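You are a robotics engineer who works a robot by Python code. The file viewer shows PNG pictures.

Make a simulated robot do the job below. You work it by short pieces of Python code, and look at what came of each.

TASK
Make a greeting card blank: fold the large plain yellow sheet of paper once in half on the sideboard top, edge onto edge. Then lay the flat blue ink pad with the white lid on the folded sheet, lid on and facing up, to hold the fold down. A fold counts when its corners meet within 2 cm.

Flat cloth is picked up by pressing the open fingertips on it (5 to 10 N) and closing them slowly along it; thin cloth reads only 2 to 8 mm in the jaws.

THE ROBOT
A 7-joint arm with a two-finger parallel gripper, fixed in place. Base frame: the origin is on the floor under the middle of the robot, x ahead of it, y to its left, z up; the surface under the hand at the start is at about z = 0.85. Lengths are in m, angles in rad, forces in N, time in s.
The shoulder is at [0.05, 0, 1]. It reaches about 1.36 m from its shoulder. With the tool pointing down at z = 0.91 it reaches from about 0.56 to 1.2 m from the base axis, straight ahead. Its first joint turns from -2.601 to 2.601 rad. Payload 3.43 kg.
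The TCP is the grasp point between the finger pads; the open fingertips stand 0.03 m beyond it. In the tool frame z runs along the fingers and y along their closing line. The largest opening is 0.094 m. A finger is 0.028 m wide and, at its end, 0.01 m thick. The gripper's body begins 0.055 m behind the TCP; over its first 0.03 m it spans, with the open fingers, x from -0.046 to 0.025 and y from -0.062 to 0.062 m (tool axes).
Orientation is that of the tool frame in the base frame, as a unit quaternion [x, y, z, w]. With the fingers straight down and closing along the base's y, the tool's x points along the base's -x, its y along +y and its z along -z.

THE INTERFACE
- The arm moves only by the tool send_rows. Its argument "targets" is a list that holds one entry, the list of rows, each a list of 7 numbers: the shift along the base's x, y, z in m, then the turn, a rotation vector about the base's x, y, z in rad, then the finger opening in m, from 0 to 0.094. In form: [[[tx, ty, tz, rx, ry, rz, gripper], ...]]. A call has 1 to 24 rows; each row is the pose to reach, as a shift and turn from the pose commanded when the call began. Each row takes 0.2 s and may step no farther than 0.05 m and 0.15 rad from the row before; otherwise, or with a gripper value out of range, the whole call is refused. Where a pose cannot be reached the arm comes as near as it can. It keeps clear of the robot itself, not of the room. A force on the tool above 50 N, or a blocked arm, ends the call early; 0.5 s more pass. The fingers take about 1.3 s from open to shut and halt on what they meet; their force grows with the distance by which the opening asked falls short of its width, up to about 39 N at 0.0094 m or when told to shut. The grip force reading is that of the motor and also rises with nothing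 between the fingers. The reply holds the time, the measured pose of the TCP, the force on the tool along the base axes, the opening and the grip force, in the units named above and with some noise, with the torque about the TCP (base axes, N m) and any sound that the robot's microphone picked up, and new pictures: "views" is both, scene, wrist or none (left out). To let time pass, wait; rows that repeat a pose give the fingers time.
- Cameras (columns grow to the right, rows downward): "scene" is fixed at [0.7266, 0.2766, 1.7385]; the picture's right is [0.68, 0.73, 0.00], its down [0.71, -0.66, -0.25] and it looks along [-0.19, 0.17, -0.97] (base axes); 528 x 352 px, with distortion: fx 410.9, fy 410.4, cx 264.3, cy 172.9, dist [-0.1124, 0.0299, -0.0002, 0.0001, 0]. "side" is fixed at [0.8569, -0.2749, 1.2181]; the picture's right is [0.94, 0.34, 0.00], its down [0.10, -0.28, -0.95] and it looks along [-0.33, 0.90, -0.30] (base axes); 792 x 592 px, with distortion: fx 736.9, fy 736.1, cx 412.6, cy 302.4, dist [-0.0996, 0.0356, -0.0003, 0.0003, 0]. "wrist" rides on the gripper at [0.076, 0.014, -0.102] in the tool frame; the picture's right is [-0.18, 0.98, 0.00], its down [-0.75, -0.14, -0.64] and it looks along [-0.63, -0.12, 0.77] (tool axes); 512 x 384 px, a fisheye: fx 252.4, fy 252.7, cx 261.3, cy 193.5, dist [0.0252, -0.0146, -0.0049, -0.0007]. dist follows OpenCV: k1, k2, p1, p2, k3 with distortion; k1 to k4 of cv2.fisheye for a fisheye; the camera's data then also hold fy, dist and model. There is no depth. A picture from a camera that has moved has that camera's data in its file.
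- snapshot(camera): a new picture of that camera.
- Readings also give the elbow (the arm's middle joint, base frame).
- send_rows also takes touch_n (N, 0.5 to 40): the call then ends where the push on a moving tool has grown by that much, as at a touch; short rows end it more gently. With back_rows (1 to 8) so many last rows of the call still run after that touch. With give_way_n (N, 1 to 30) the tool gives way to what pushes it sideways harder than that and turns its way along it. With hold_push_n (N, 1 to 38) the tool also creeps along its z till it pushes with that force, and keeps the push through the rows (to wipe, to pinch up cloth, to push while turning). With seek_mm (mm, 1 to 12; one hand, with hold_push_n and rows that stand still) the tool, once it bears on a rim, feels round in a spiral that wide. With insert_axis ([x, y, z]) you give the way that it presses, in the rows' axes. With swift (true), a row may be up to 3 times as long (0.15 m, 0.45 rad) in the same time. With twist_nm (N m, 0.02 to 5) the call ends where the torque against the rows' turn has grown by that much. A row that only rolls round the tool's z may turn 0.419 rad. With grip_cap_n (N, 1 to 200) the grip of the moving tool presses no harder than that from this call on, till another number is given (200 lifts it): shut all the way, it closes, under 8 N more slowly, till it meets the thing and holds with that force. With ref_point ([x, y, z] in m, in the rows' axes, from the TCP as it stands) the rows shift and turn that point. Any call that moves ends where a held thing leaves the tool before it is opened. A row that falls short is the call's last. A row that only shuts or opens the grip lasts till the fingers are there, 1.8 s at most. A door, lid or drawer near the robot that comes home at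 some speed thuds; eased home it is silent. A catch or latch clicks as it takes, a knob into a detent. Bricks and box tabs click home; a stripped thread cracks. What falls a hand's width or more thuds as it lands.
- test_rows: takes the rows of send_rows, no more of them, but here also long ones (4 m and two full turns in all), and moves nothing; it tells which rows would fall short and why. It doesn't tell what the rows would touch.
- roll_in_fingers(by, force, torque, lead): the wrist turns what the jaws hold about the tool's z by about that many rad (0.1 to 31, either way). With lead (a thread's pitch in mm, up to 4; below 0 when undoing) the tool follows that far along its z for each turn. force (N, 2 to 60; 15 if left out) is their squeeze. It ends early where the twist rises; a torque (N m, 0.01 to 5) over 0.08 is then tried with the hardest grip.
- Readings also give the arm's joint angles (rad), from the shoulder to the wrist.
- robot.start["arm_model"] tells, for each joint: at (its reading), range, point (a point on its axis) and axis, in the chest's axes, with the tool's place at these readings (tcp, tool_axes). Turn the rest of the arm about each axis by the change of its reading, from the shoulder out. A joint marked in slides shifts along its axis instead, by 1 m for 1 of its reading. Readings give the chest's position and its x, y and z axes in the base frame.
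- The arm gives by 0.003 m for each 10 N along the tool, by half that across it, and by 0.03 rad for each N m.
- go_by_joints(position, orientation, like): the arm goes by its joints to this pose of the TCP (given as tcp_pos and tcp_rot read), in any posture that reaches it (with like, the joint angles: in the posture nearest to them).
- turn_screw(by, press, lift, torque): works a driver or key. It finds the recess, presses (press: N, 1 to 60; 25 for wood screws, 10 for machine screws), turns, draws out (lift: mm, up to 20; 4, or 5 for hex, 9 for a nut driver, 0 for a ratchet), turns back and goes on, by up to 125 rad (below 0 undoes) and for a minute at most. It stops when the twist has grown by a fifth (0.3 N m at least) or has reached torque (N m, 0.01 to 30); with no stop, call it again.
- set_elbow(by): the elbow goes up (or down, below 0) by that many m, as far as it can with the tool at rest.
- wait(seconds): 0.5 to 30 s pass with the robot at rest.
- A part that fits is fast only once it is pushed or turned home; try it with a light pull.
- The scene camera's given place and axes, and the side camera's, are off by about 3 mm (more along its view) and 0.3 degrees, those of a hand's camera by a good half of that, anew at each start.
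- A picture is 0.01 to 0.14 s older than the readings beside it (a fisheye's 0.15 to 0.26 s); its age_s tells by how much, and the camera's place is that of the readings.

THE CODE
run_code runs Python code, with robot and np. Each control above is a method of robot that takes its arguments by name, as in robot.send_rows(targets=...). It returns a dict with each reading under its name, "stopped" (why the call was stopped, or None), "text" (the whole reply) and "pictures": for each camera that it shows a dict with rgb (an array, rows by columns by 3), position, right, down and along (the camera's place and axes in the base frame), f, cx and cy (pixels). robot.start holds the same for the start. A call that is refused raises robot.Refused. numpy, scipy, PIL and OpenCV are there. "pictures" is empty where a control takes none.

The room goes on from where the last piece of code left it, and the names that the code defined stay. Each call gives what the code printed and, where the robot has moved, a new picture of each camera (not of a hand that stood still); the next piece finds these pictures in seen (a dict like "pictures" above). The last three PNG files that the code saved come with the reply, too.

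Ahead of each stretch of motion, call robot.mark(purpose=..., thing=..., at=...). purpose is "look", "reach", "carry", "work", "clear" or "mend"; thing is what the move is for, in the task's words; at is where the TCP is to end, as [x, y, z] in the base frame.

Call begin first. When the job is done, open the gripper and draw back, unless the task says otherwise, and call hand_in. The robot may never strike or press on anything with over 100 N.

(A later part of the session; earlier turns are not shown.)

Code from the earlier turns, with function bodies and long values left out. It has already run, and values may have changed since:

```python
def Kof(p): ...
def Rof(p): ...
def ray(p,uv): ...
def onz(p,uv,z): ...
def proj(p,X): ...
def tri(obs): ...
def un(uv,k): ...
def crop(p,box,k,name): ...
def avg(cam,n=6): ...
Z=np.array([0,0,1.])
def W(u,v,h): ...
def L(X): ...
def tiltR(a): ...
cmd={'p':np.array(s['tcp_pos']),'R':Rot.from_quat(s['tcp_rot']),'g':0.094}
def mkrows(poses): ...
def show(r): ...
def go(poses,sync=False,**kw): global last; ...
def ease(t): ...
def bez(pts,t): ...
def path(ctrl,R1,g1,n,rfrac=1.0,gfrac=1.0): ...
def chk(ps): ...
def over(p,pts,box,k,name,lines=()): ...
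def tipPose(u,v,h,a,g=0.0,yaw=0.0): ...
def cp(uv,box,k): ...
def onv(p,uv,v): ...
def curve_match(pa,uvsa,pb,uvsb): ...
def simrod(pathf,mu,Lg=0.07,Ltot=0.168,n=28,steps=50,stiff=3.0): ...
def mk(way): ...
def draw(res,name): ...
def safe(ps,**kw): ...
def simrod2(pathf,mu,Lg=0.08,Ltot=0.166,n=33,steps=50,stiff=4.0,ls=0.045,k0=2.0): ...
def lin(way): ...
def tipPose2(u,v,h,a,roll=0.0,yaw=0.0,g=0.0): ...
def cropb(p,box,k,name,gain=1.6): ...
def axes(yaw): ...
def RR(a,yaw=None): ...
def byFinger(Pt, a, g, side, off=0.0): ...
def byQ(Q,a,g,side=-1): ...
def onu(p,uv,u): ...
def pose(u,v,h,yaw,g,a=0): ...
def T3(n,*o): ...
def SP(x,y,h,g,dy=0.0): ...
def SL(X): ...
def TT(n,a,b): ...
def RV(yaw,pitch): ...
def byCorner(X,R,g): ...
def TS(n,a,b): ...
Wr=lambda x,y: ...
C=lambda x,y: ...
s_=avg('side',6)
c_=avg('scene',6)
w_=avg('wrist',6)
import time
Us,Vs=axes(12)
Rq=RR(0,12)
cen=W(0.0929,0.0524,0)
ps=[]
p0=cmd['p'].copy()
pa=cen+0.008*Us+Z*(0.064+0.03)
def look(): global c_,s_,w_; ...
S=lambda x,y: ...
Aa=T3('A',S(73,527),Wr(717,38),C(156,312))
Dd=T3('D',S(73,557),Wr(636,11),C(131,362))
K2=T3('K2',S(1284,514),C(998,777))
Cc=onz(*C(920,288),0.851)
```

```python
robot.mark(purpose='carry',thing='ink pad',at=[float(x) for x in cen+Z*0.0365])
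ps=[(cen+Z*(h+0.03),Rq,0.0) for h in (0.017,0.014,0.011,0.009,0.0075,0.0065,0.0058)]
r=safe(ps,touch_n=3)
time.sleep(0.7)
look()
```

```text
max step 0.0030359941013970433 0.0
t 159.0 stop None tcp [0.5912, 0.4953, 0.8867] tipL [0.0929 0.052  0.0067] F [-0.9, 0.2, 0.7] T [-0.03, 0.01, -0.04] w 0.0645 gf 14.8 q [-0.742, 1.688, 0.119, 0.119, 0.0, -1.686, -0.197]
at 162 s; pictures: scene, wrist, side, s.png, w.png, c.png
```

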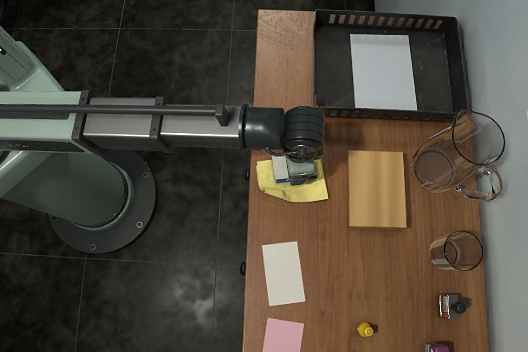

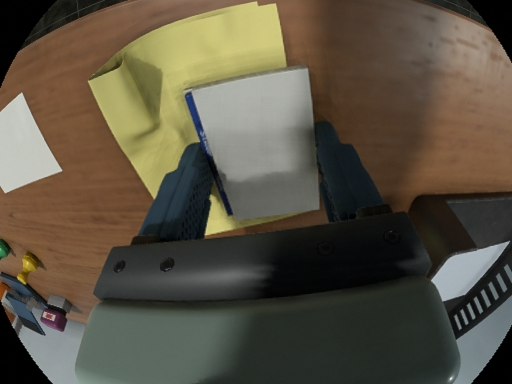

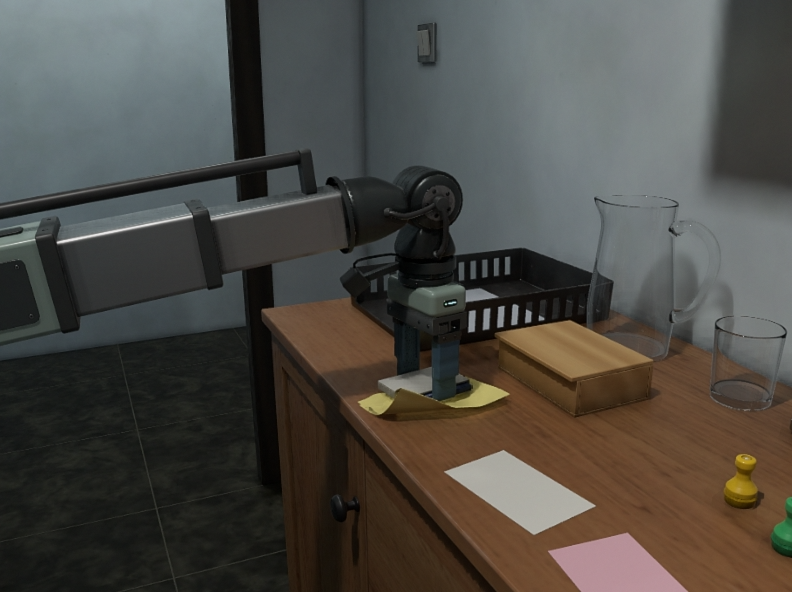

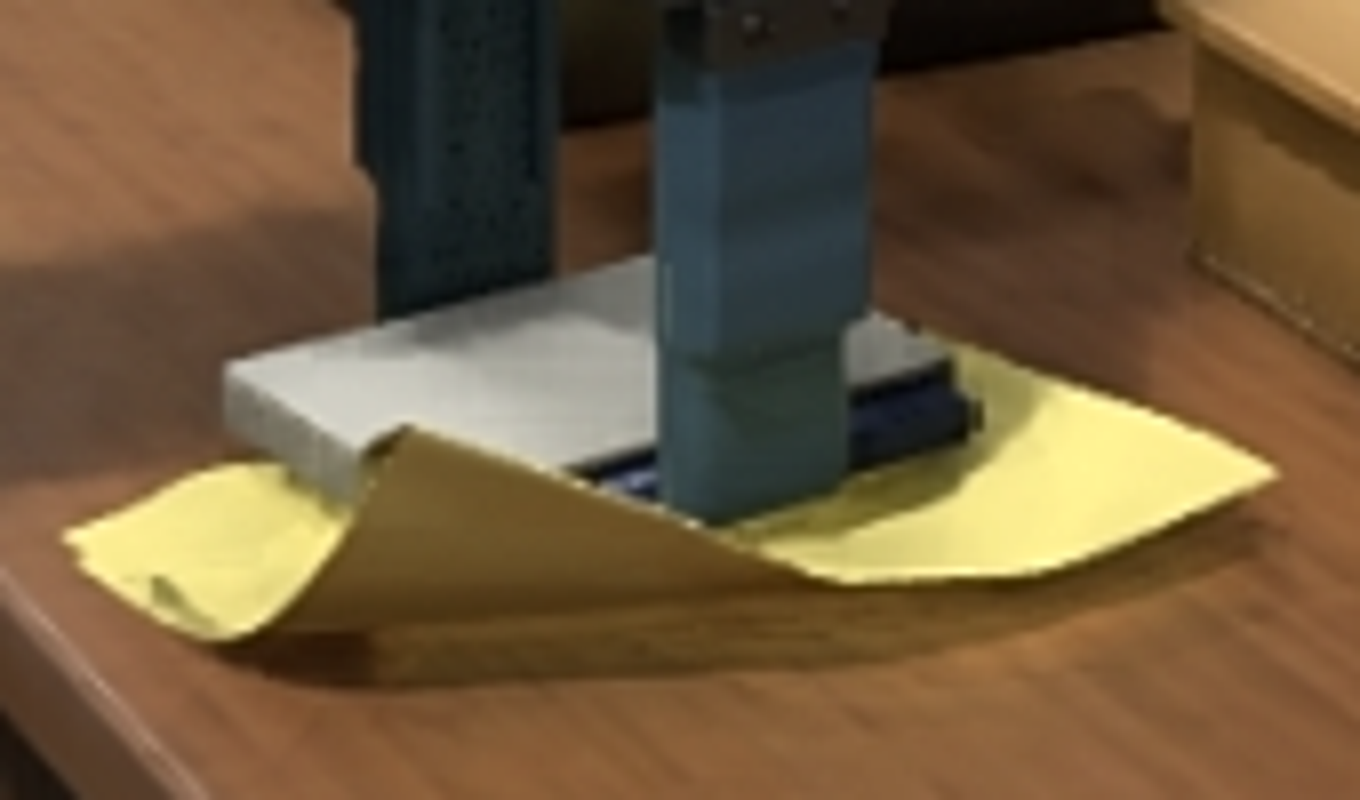

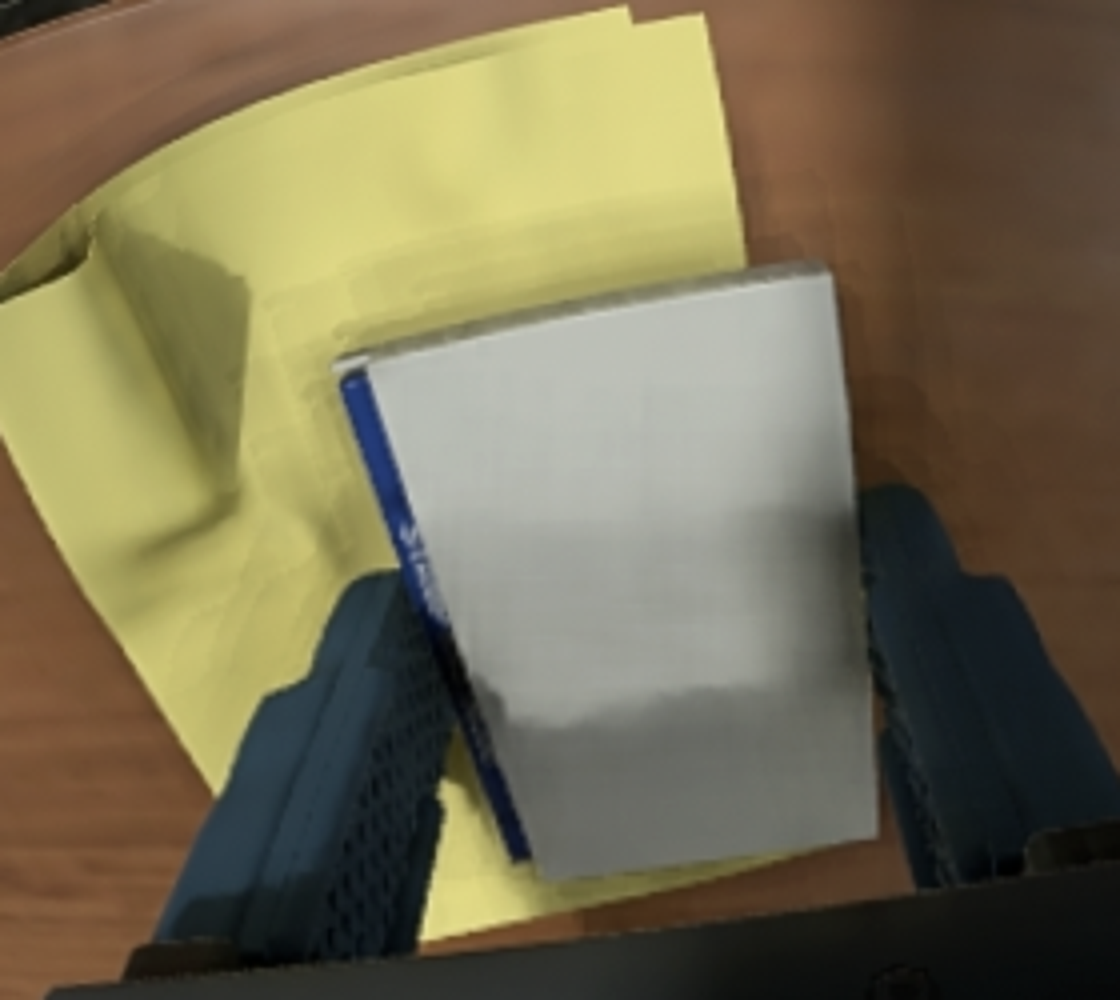

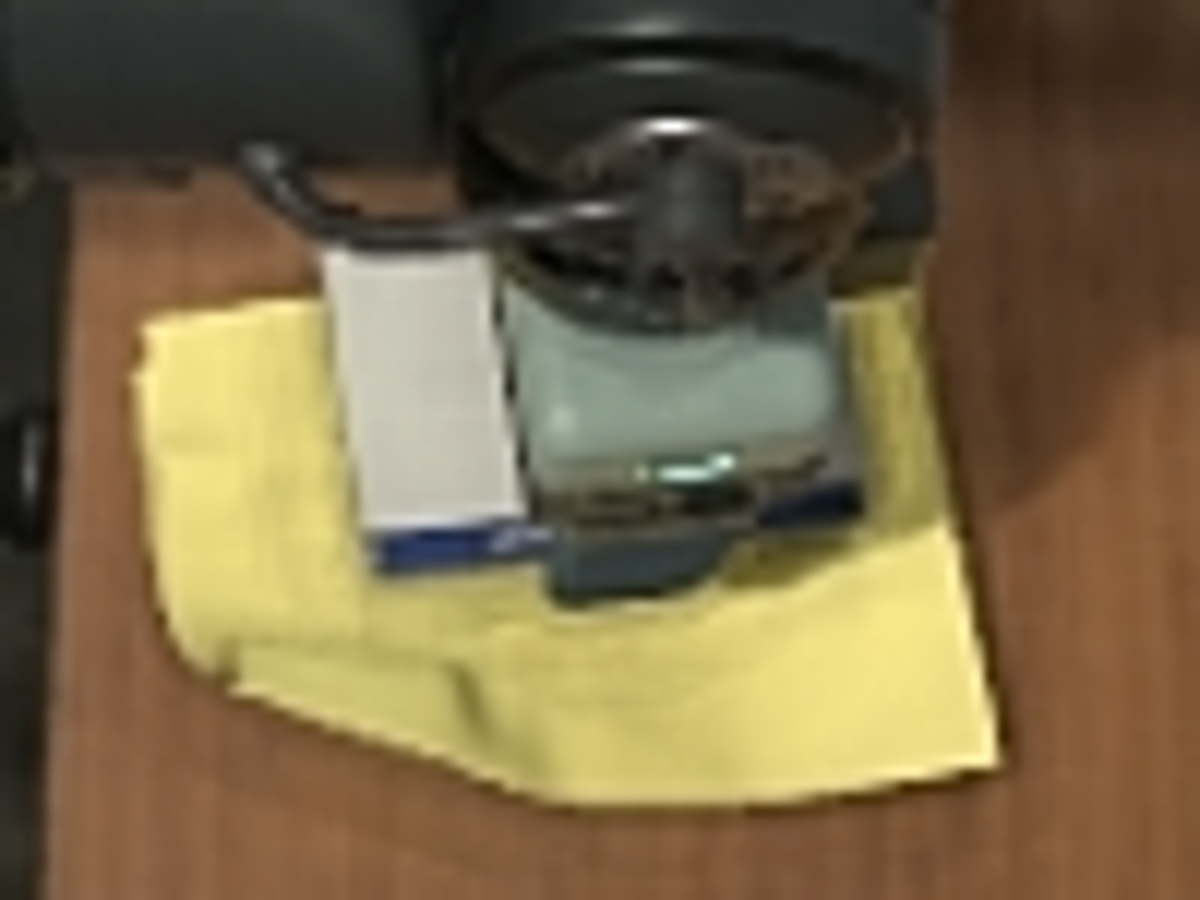

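```python
p0=cmd['p'].copy()
ptop=W(0.150,0.005,0.085+0.03)
robot.mark(purpose='clear',thing='ink pad',at=[float(x) for x in ptop])
ps=[(p0,Rq,0.074),(p0+Z*0.003,Rq,0.075),(p0+Z*0.012,Rq,0.076),(p0+Z*0.028,Rq,0.076)]
c0=p0+Z*0.028
for i in range(1,7):
    t=i/6; e=1-(1-t)**1.6
    ps.append((bez([c0,p0+Z*0.085,ptop],e),Rq,0.076-(0.076-0.02)*max(0,(t-0.1)/0.9)))
for q in ps: print(L(q[0])-[0,0,0.03],q[2])
r=safe(ps)
time.sleep(0.7)
look()
```

```text
[0.0929 0.0524 0.0058] 0.074
[0.0929 0.0524 0.0088] 0.075
[0.0929 0.0524 0.0178] 0.076
[0.0929 0.0524 0.0338] 0.076
[0.0966 0.0494 0.0586] 0.07185185185185185
[0.1059 0.0416 0.0739] 0.061481481481481484
[0.1185 0.0311 0.082 ] 0.05111111111111111
[0.132  0.0199 0.0851] 0.040740740740740744
[0.1437 0.0102 0.0855] 0.030370370370370367
[0.15  0.005 0.085] 0.020000000000000004
max step 0.025274254632182955 0.0
t 164.7 stop None tcp [0.5934, 0.4202, 0.9641] tipL [0.15   0.0032 0.0841] F [0.2, 0.7, 0.9] T [0.02, -0.01, 0.0] w 0.0586 gf 0.0 q [-0.658, 1.806, 0.105, 0.105, 0.003, -1.808, -0.286]
at 166 s; pictures: scene, wrist, side, s.png, w.png, c.png
```

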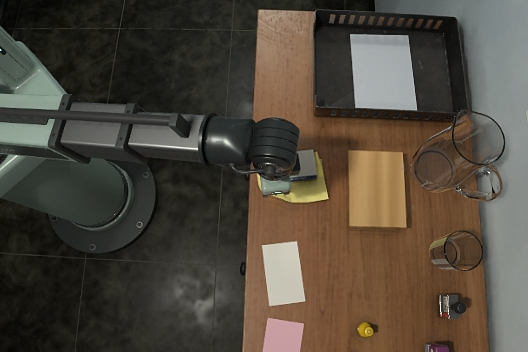

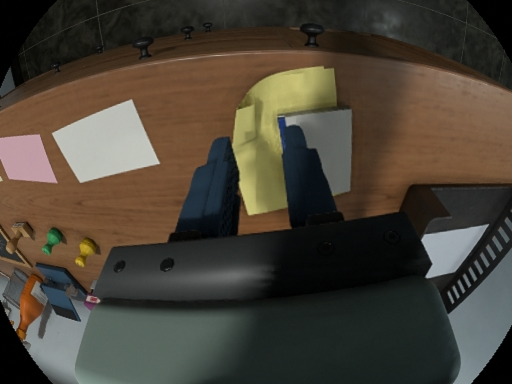

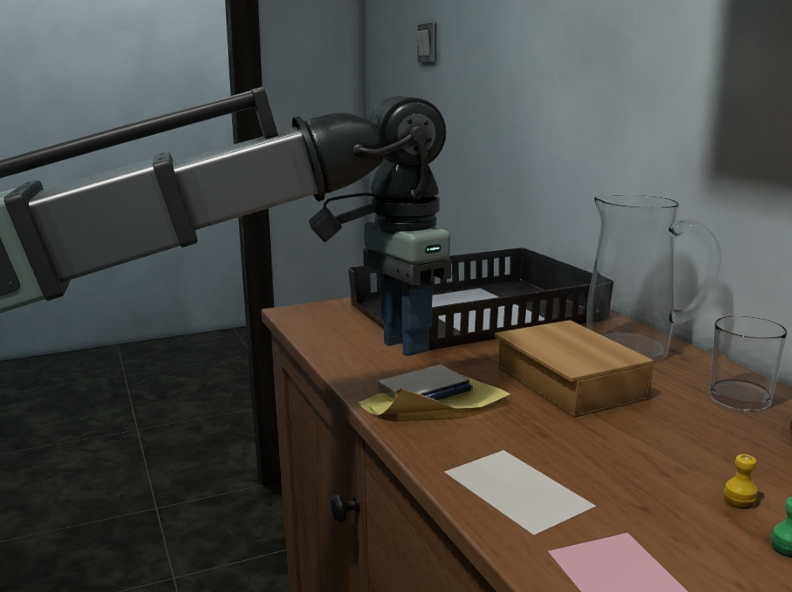

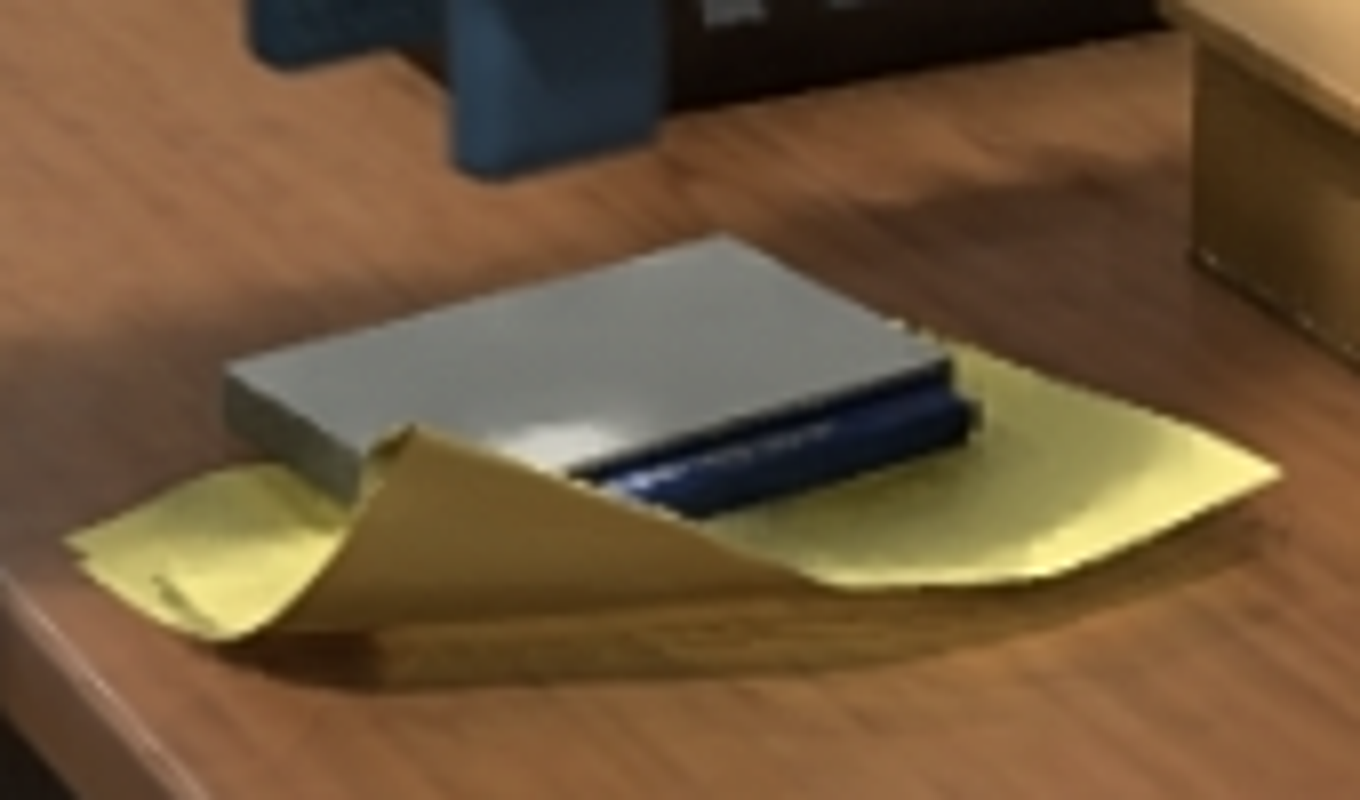

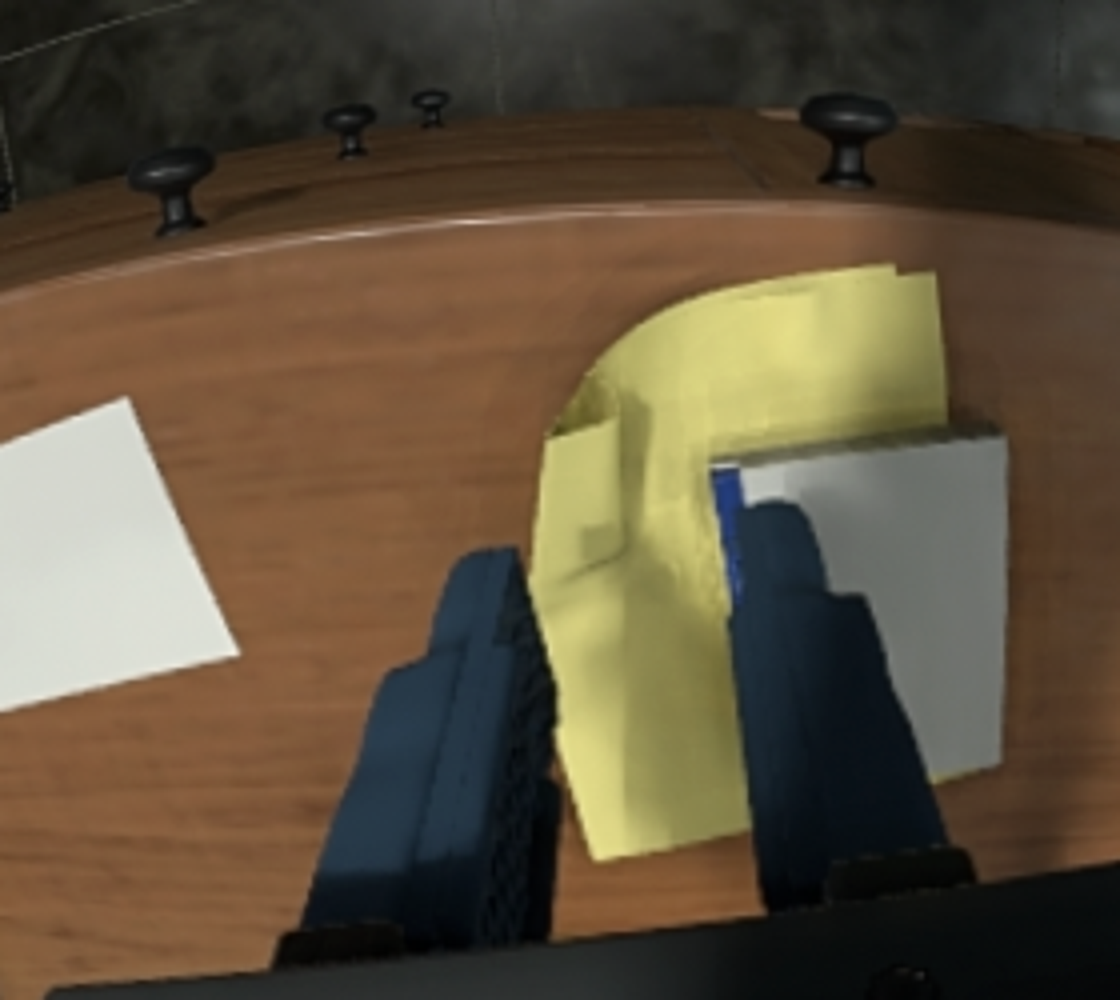

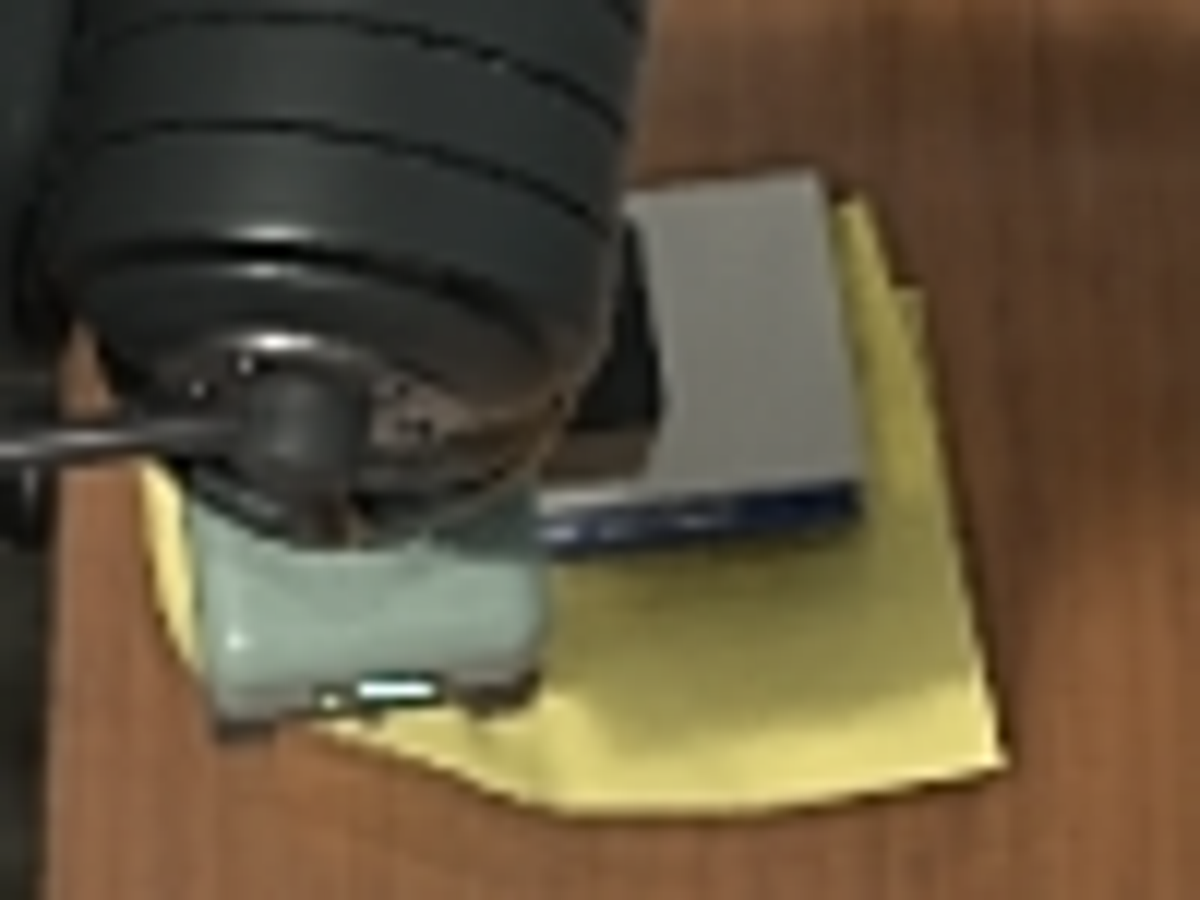

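```python
Aa=T3('A',S(62,541),Wr(936,271))
Dd=T3('D',S(72,560),Wr(895,263))
K1=T3('K1',S(413,424),Wr(547,437))
T3('hump',S(372,445),Wr(618,417))
Km_=T3('Kmid',S(835,588),C(560,812))
K2=T3('K2',S(1284,469),C(1008,768),Wr(594,863))
Cc=onz(*C(921,288),0.851);print('C',L(Cc))
for h in (0.002,0.005,0.008): 
    Bb=onz(*C(863,197),0.85+h);print('B',L(Bb),np.linalg.norm(Bb-Cc),np.linalg.norm(Bb-K2))
T3('pad',S(724,232),C(816,171),Wr(1001,764))
T3('pad',S(224,366),Wr(1008,436))
T3('pad',S(950,357),C(860,474))
T3('valley',S(225,642),Wr(690,300))
cropb(c_,(305,145,335,175),28,'c.png',1.6)
cropb(w_,(220,55,350,225),6,'w.png',1.2)
```

```text
A [ 0.0881 -0.0317 -0.0006] [0.0016, 0.0016]
D [ 0.0977 -0.033   0.0008] [0.0014, 0.0014]
K1 [ 0.1674 -0.0065  0.0463] [0.0012, 0.0012]
hump [ 0.1549 -0.0077  0.0383] [0.0012, 0.0012]
Kmid [0.1785 0.0505 0.0174] [0.0016, 0.0016]
K2 [0.1615 0.1306 0.0136] [0.0015, 0.001, 0.0009]
C [0.0685 0.1103 0.001 ]
B [0.0519 0.0983 0.002 ] 0.020566512795473186 0.1148459495400142
B [0.0529 0.098  0.005 ] 0.020333558315302164 0.11371833812258786
B [0.0539 0.0977 0.008 ] 0.02059371002531553 0.11266900140956466
pad [0.0526 0.0894 0.0165] [0.0024, 0.0016, 0.0009]
pad [ 0.0709 -0.      0.015 ] [0.0016, 0.0016]
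pad [0.1109 0.1009 0.0167] [0.0019, 0.0019]
valley [ 0.1409 -0.0237  0.0056] [0.0004, 0.0004]
at 166 s; pictures: c.png, w.png
```

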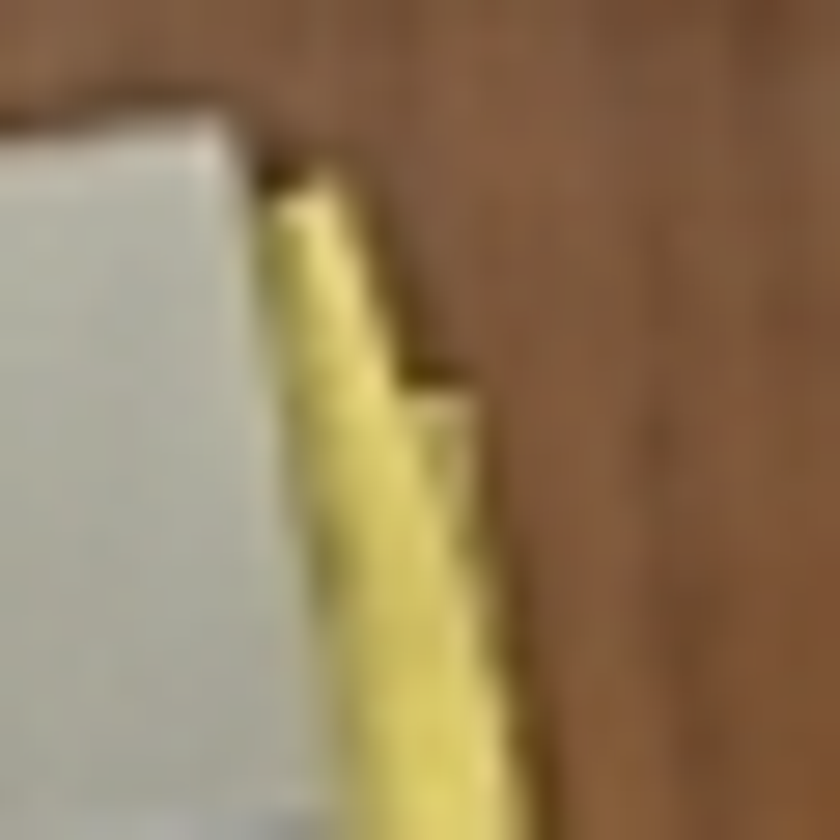

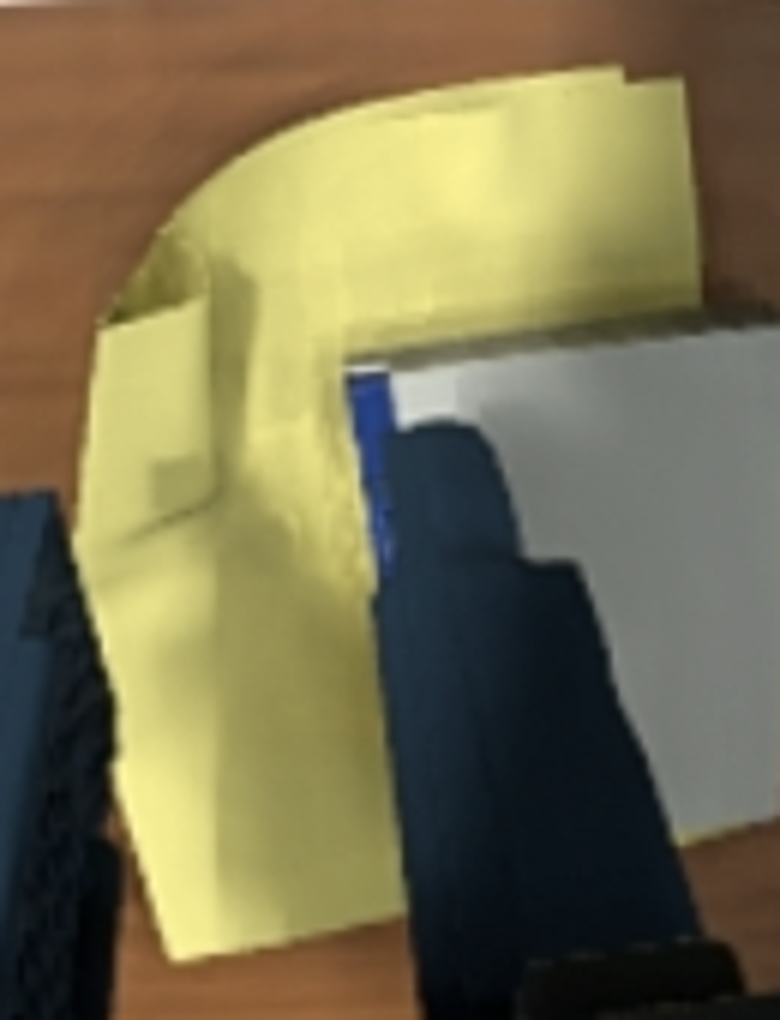

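```python
YS=11.5; Us,Vs=axes(YS); Rq=RR(0,YS)
K2f=W(0.1637,0.1288,0)
def SF(X): d=np.array(X)-K2f; return np.round([d@Us,d@Vs,d[2]],4)
def SP(us,vs,h): return K2f+us*Us+vs*Vs+Z*(h+0.03)
pt=SP(-0.0125,-0.025,0.028)
robot.mark(purpose='reach',thing='yellow sheet of paper',at=[float(x) for x in SP(-0.0125,-0.025,0.003)])
cmd['g']=0.035
ps=path([SP(-0.02,-0.06,0.084),SP(-0.0125,-0.025,0.065),pt],Rq,0.035,7)
r=safe(ps,grip_cap_n=200)
time.sleep(0.5)
def look(wb=(150,20,380,250),wk=5):
    global s_,c_,w_,Wr
    s_=avg('side',6); c_=avg('scene',6); w_=avg('wrist',6)
    cropb(s_,(350,335,520,435),8,'s.png',1.4)
    cropb(w_,wb,wk,'w.png',1.2)
    cropb(c_,(245,135,345,210),12,'c.png',1.1)
    Wr=lambda x,y:(w_,cp((x,y),wb[:2],wk))
look()
```

```text
max step 0.027376869318690662 0.0018572745684487186
t 168.2 stop None tcp [0.6695, 0.4808, 0.9072] tipL [0.1559 0.1003 0.0272] F [0.3, 0.0, -0.6] T [-0.02, -0.04, 0.01] w 0.0347 gf 0.0 q [-0.66, 1.707, 0.147, 0.147, 0.003, -1.71, -0.276]
at 168 s; pictures: scene, wrist, side, s.png, w.png, c.png
```

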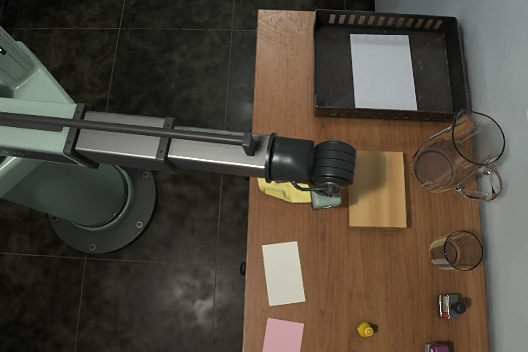

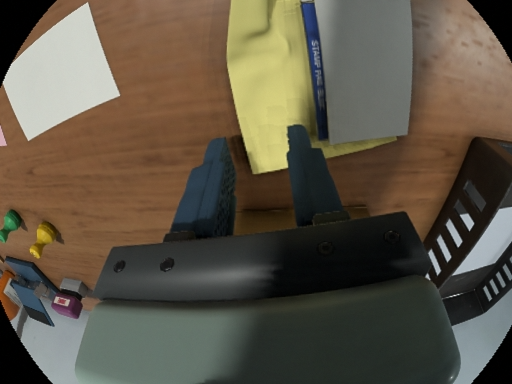

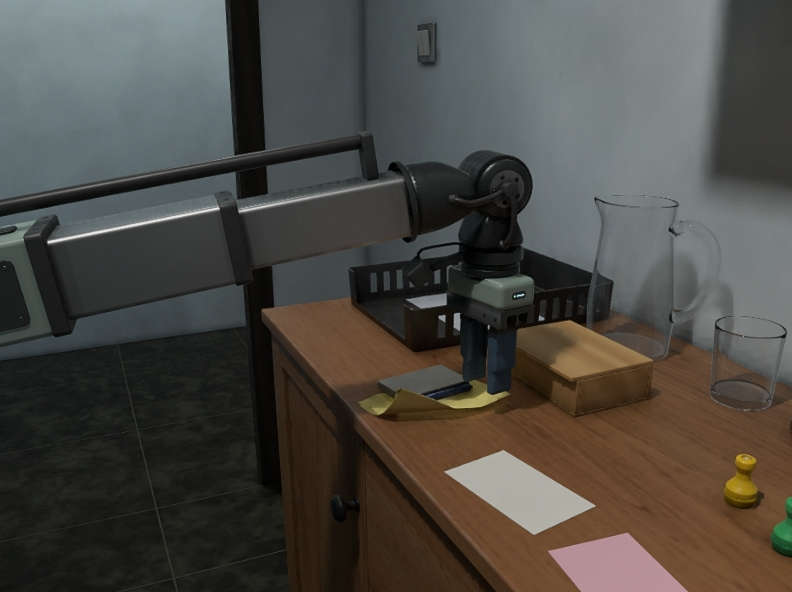

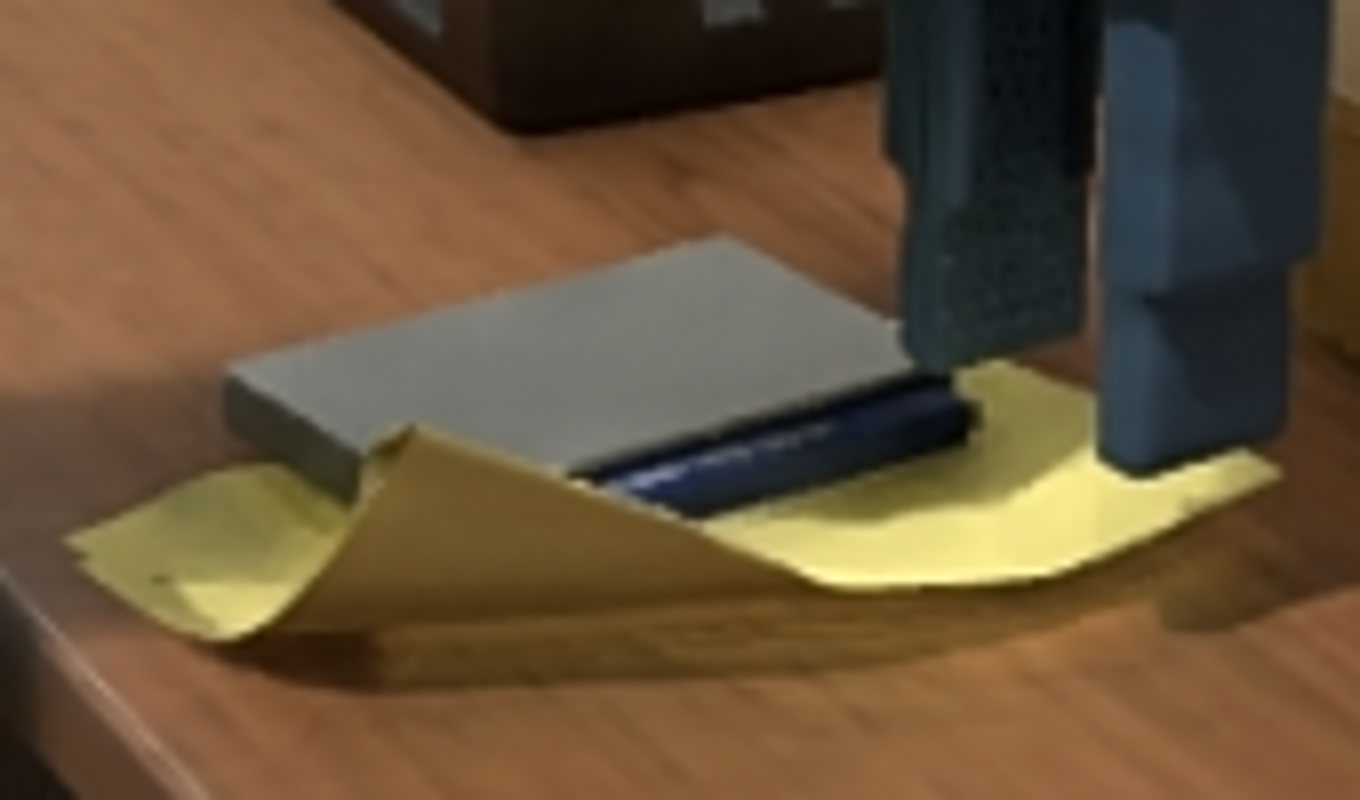

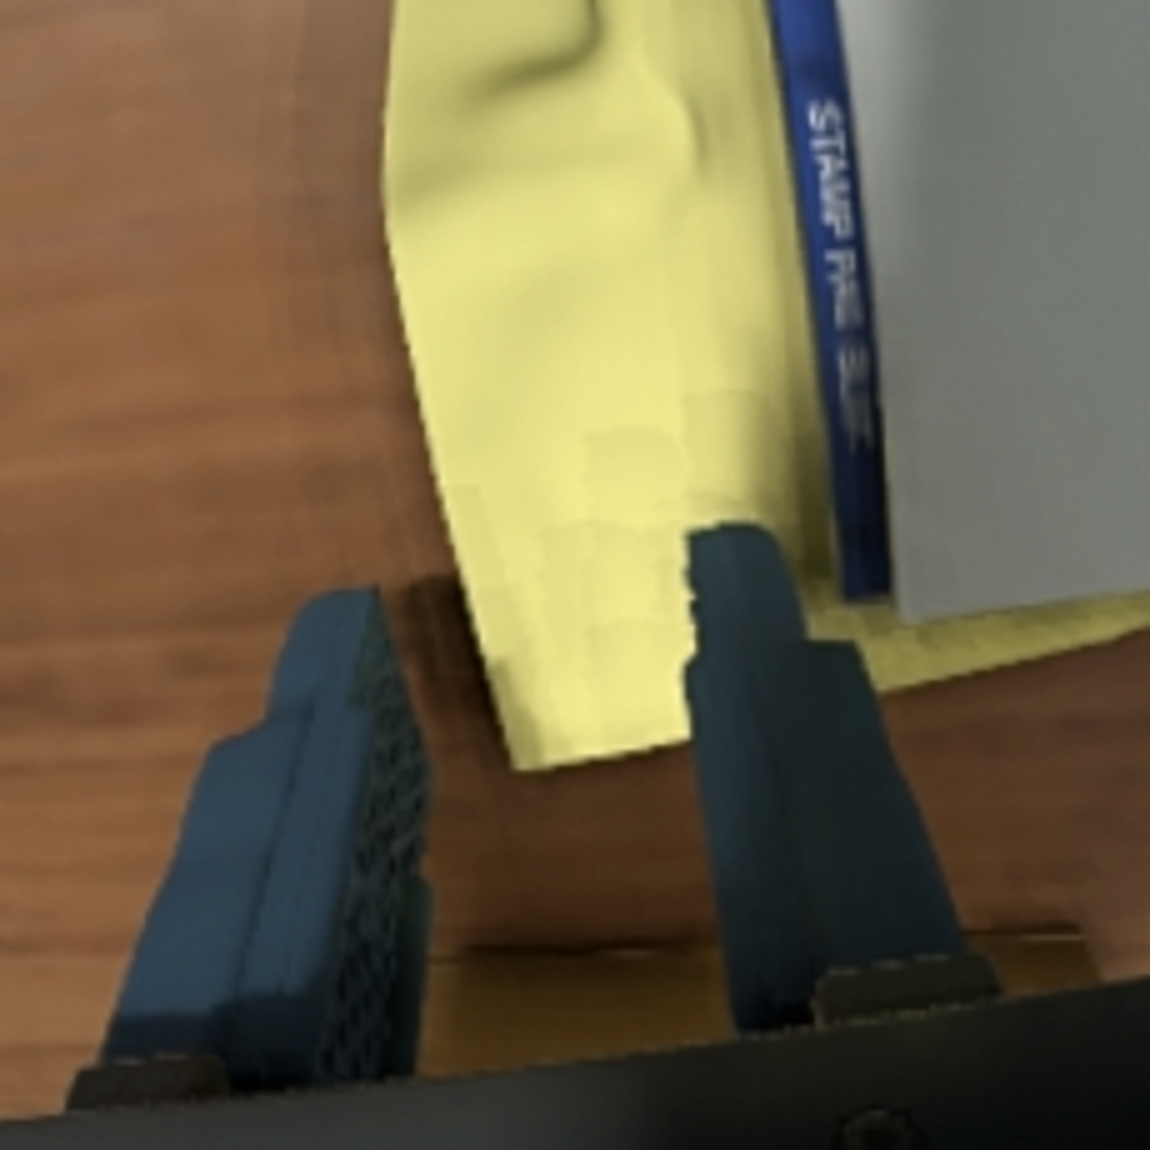

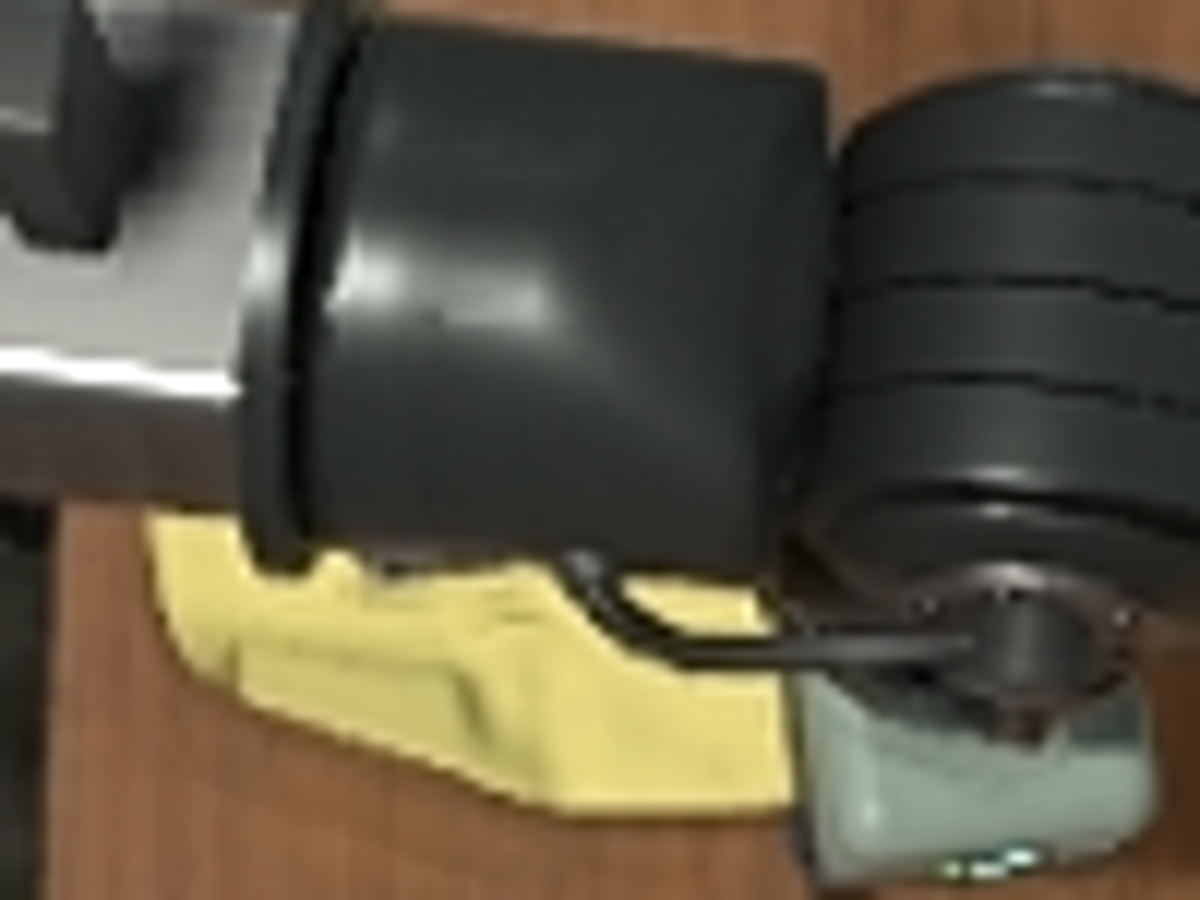

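```python
print('tcp',SF(last['tcp_pos']))
X=T3('K2',S(1284,469),Wr(513,771));print(SF(X))
o=curve_match(w_,[Wr(*q)[1] for q in ((385,200),(415,380),(452,545),(485,670))],s_,[S(*q)[1] for q in ((760,560),(835,588),(940,588),(1040,582),(1130,546),(1200,512),(1284,469))])
for q in o: print(SF(W(*q)))
print('pad blue',SF(onz(*Wr(843,598),0.858)),SF(onz(*Wr(800,200),0.858)))
print('fingers',SF(onz(*Wr(378,586),0.8772)),SF(onz(*Wr(687,535),0.8772)),SF(onz(*Wr(790,550),0.8772)))
print('+v edge');o=curve_match(w_,[Wr(*q)[1] for q in ((600,757),(680,740))],s_,[S(*q)[1] for q in ((1284,469),(1240,447),(1190,422),(1100,395),(1010,360))])
cropb(w_,(280,90,430,190),8,'w.png',1.4)
```

```text
tcp [-0.0132 -0.0263  0.0572]
K2 [0.1623 0.1303 0.0136] [0.0016, 0.0016]
[-0.0011  0.0017  0.0136]
[0.1757 0.0481 0.0186] [0.0, 0.0]
[0.1738 0.0718 0.0114] [0.0, 0.0]
[0.17   0.0952 0.0091] [0.0001, 0.0001]
[0.1658 0.1132 0.0109] [0.0001, 0.0001]
[-0.0043 -0.0814  0.0186]
[-0.0015 -0.0579  0.0114]
[-0.0006 -0.0342  0.0091]
[-0.001  -0.0157  0.0109]
pad blue [-0.0511 -0.0167  0.008 ] [-0.0504 -0.0715  0.008 ]
fingers [ 0.0061 -0.0387  0.0272] [-0.0305 -0.0385  0.0272] [-0.0421 -0.0347  0.0272]
+v edge
[0.1499 0.1225 0.0184] [0.0, 0.0]
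[0.1389 0.1208 0.0163] [0.0, 0.0]
at 168 s; pictures: w.png
```

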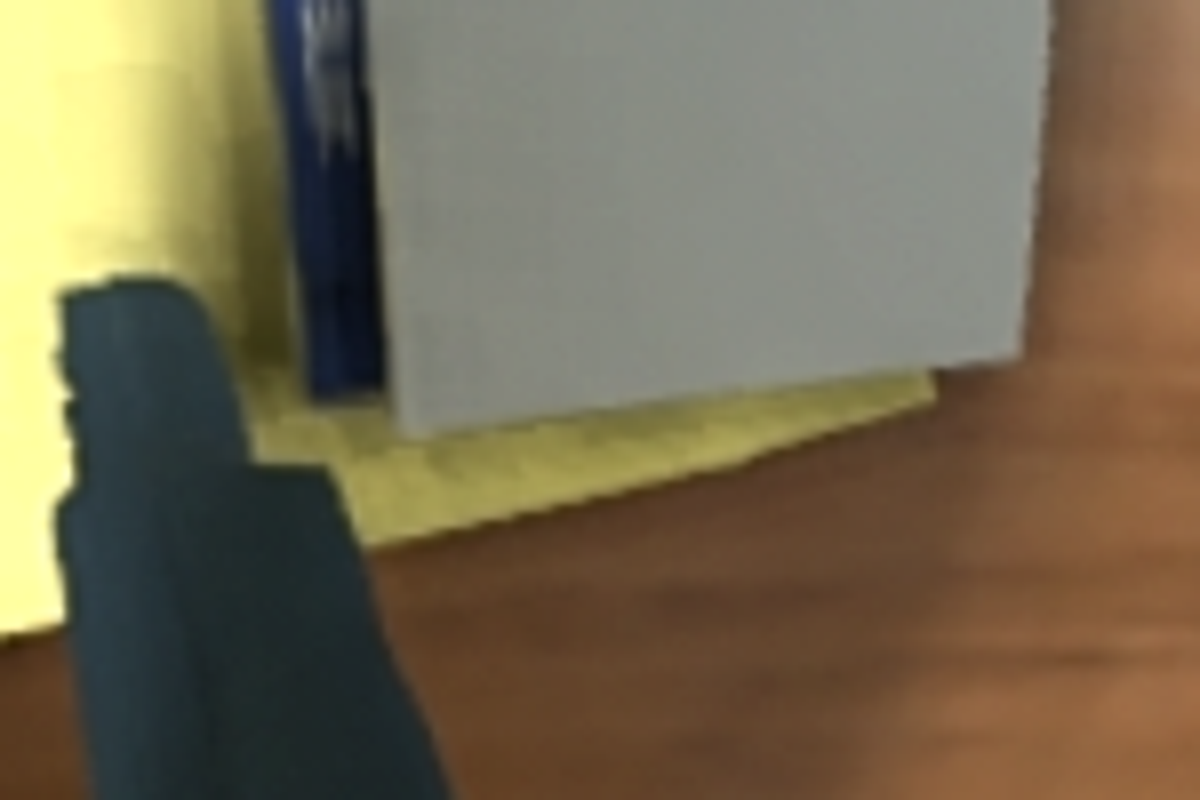

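```python
ps=[(SP(-0.0125,-0.024,h),Rq,0.035) for h in (0.021,0.015,0.010,0.007,0.005,0.0035,0.002,0.001,0.0,-0.001)]
r=safe(ps,touch_n=3.5)
print(SF(last['tcp_pos']))
look()
```

```text
max step 0.007071067811865375 0.0
t 171.0 stop stopped in row 10: the force on the tool changed by as much as was asked; the commanded pose now lies on the row's line, as far along as the tool got tcp [0.6708, 0.482, 0.8818] tipL [0.1559 0.1021 0.0018] F [-0.1, 1.2, 1.0] T [0.03, 0.02, -0.01] w 0.0347 gf 0.0 q [-0.66, 1.674, 0.145, 0.145, 0.003, -1.676, -0.276]
[-0.0129 -0.0246  0.0318]
at 171 s; pictures: scene, wrist, side, s.png, w.png, c.png
```

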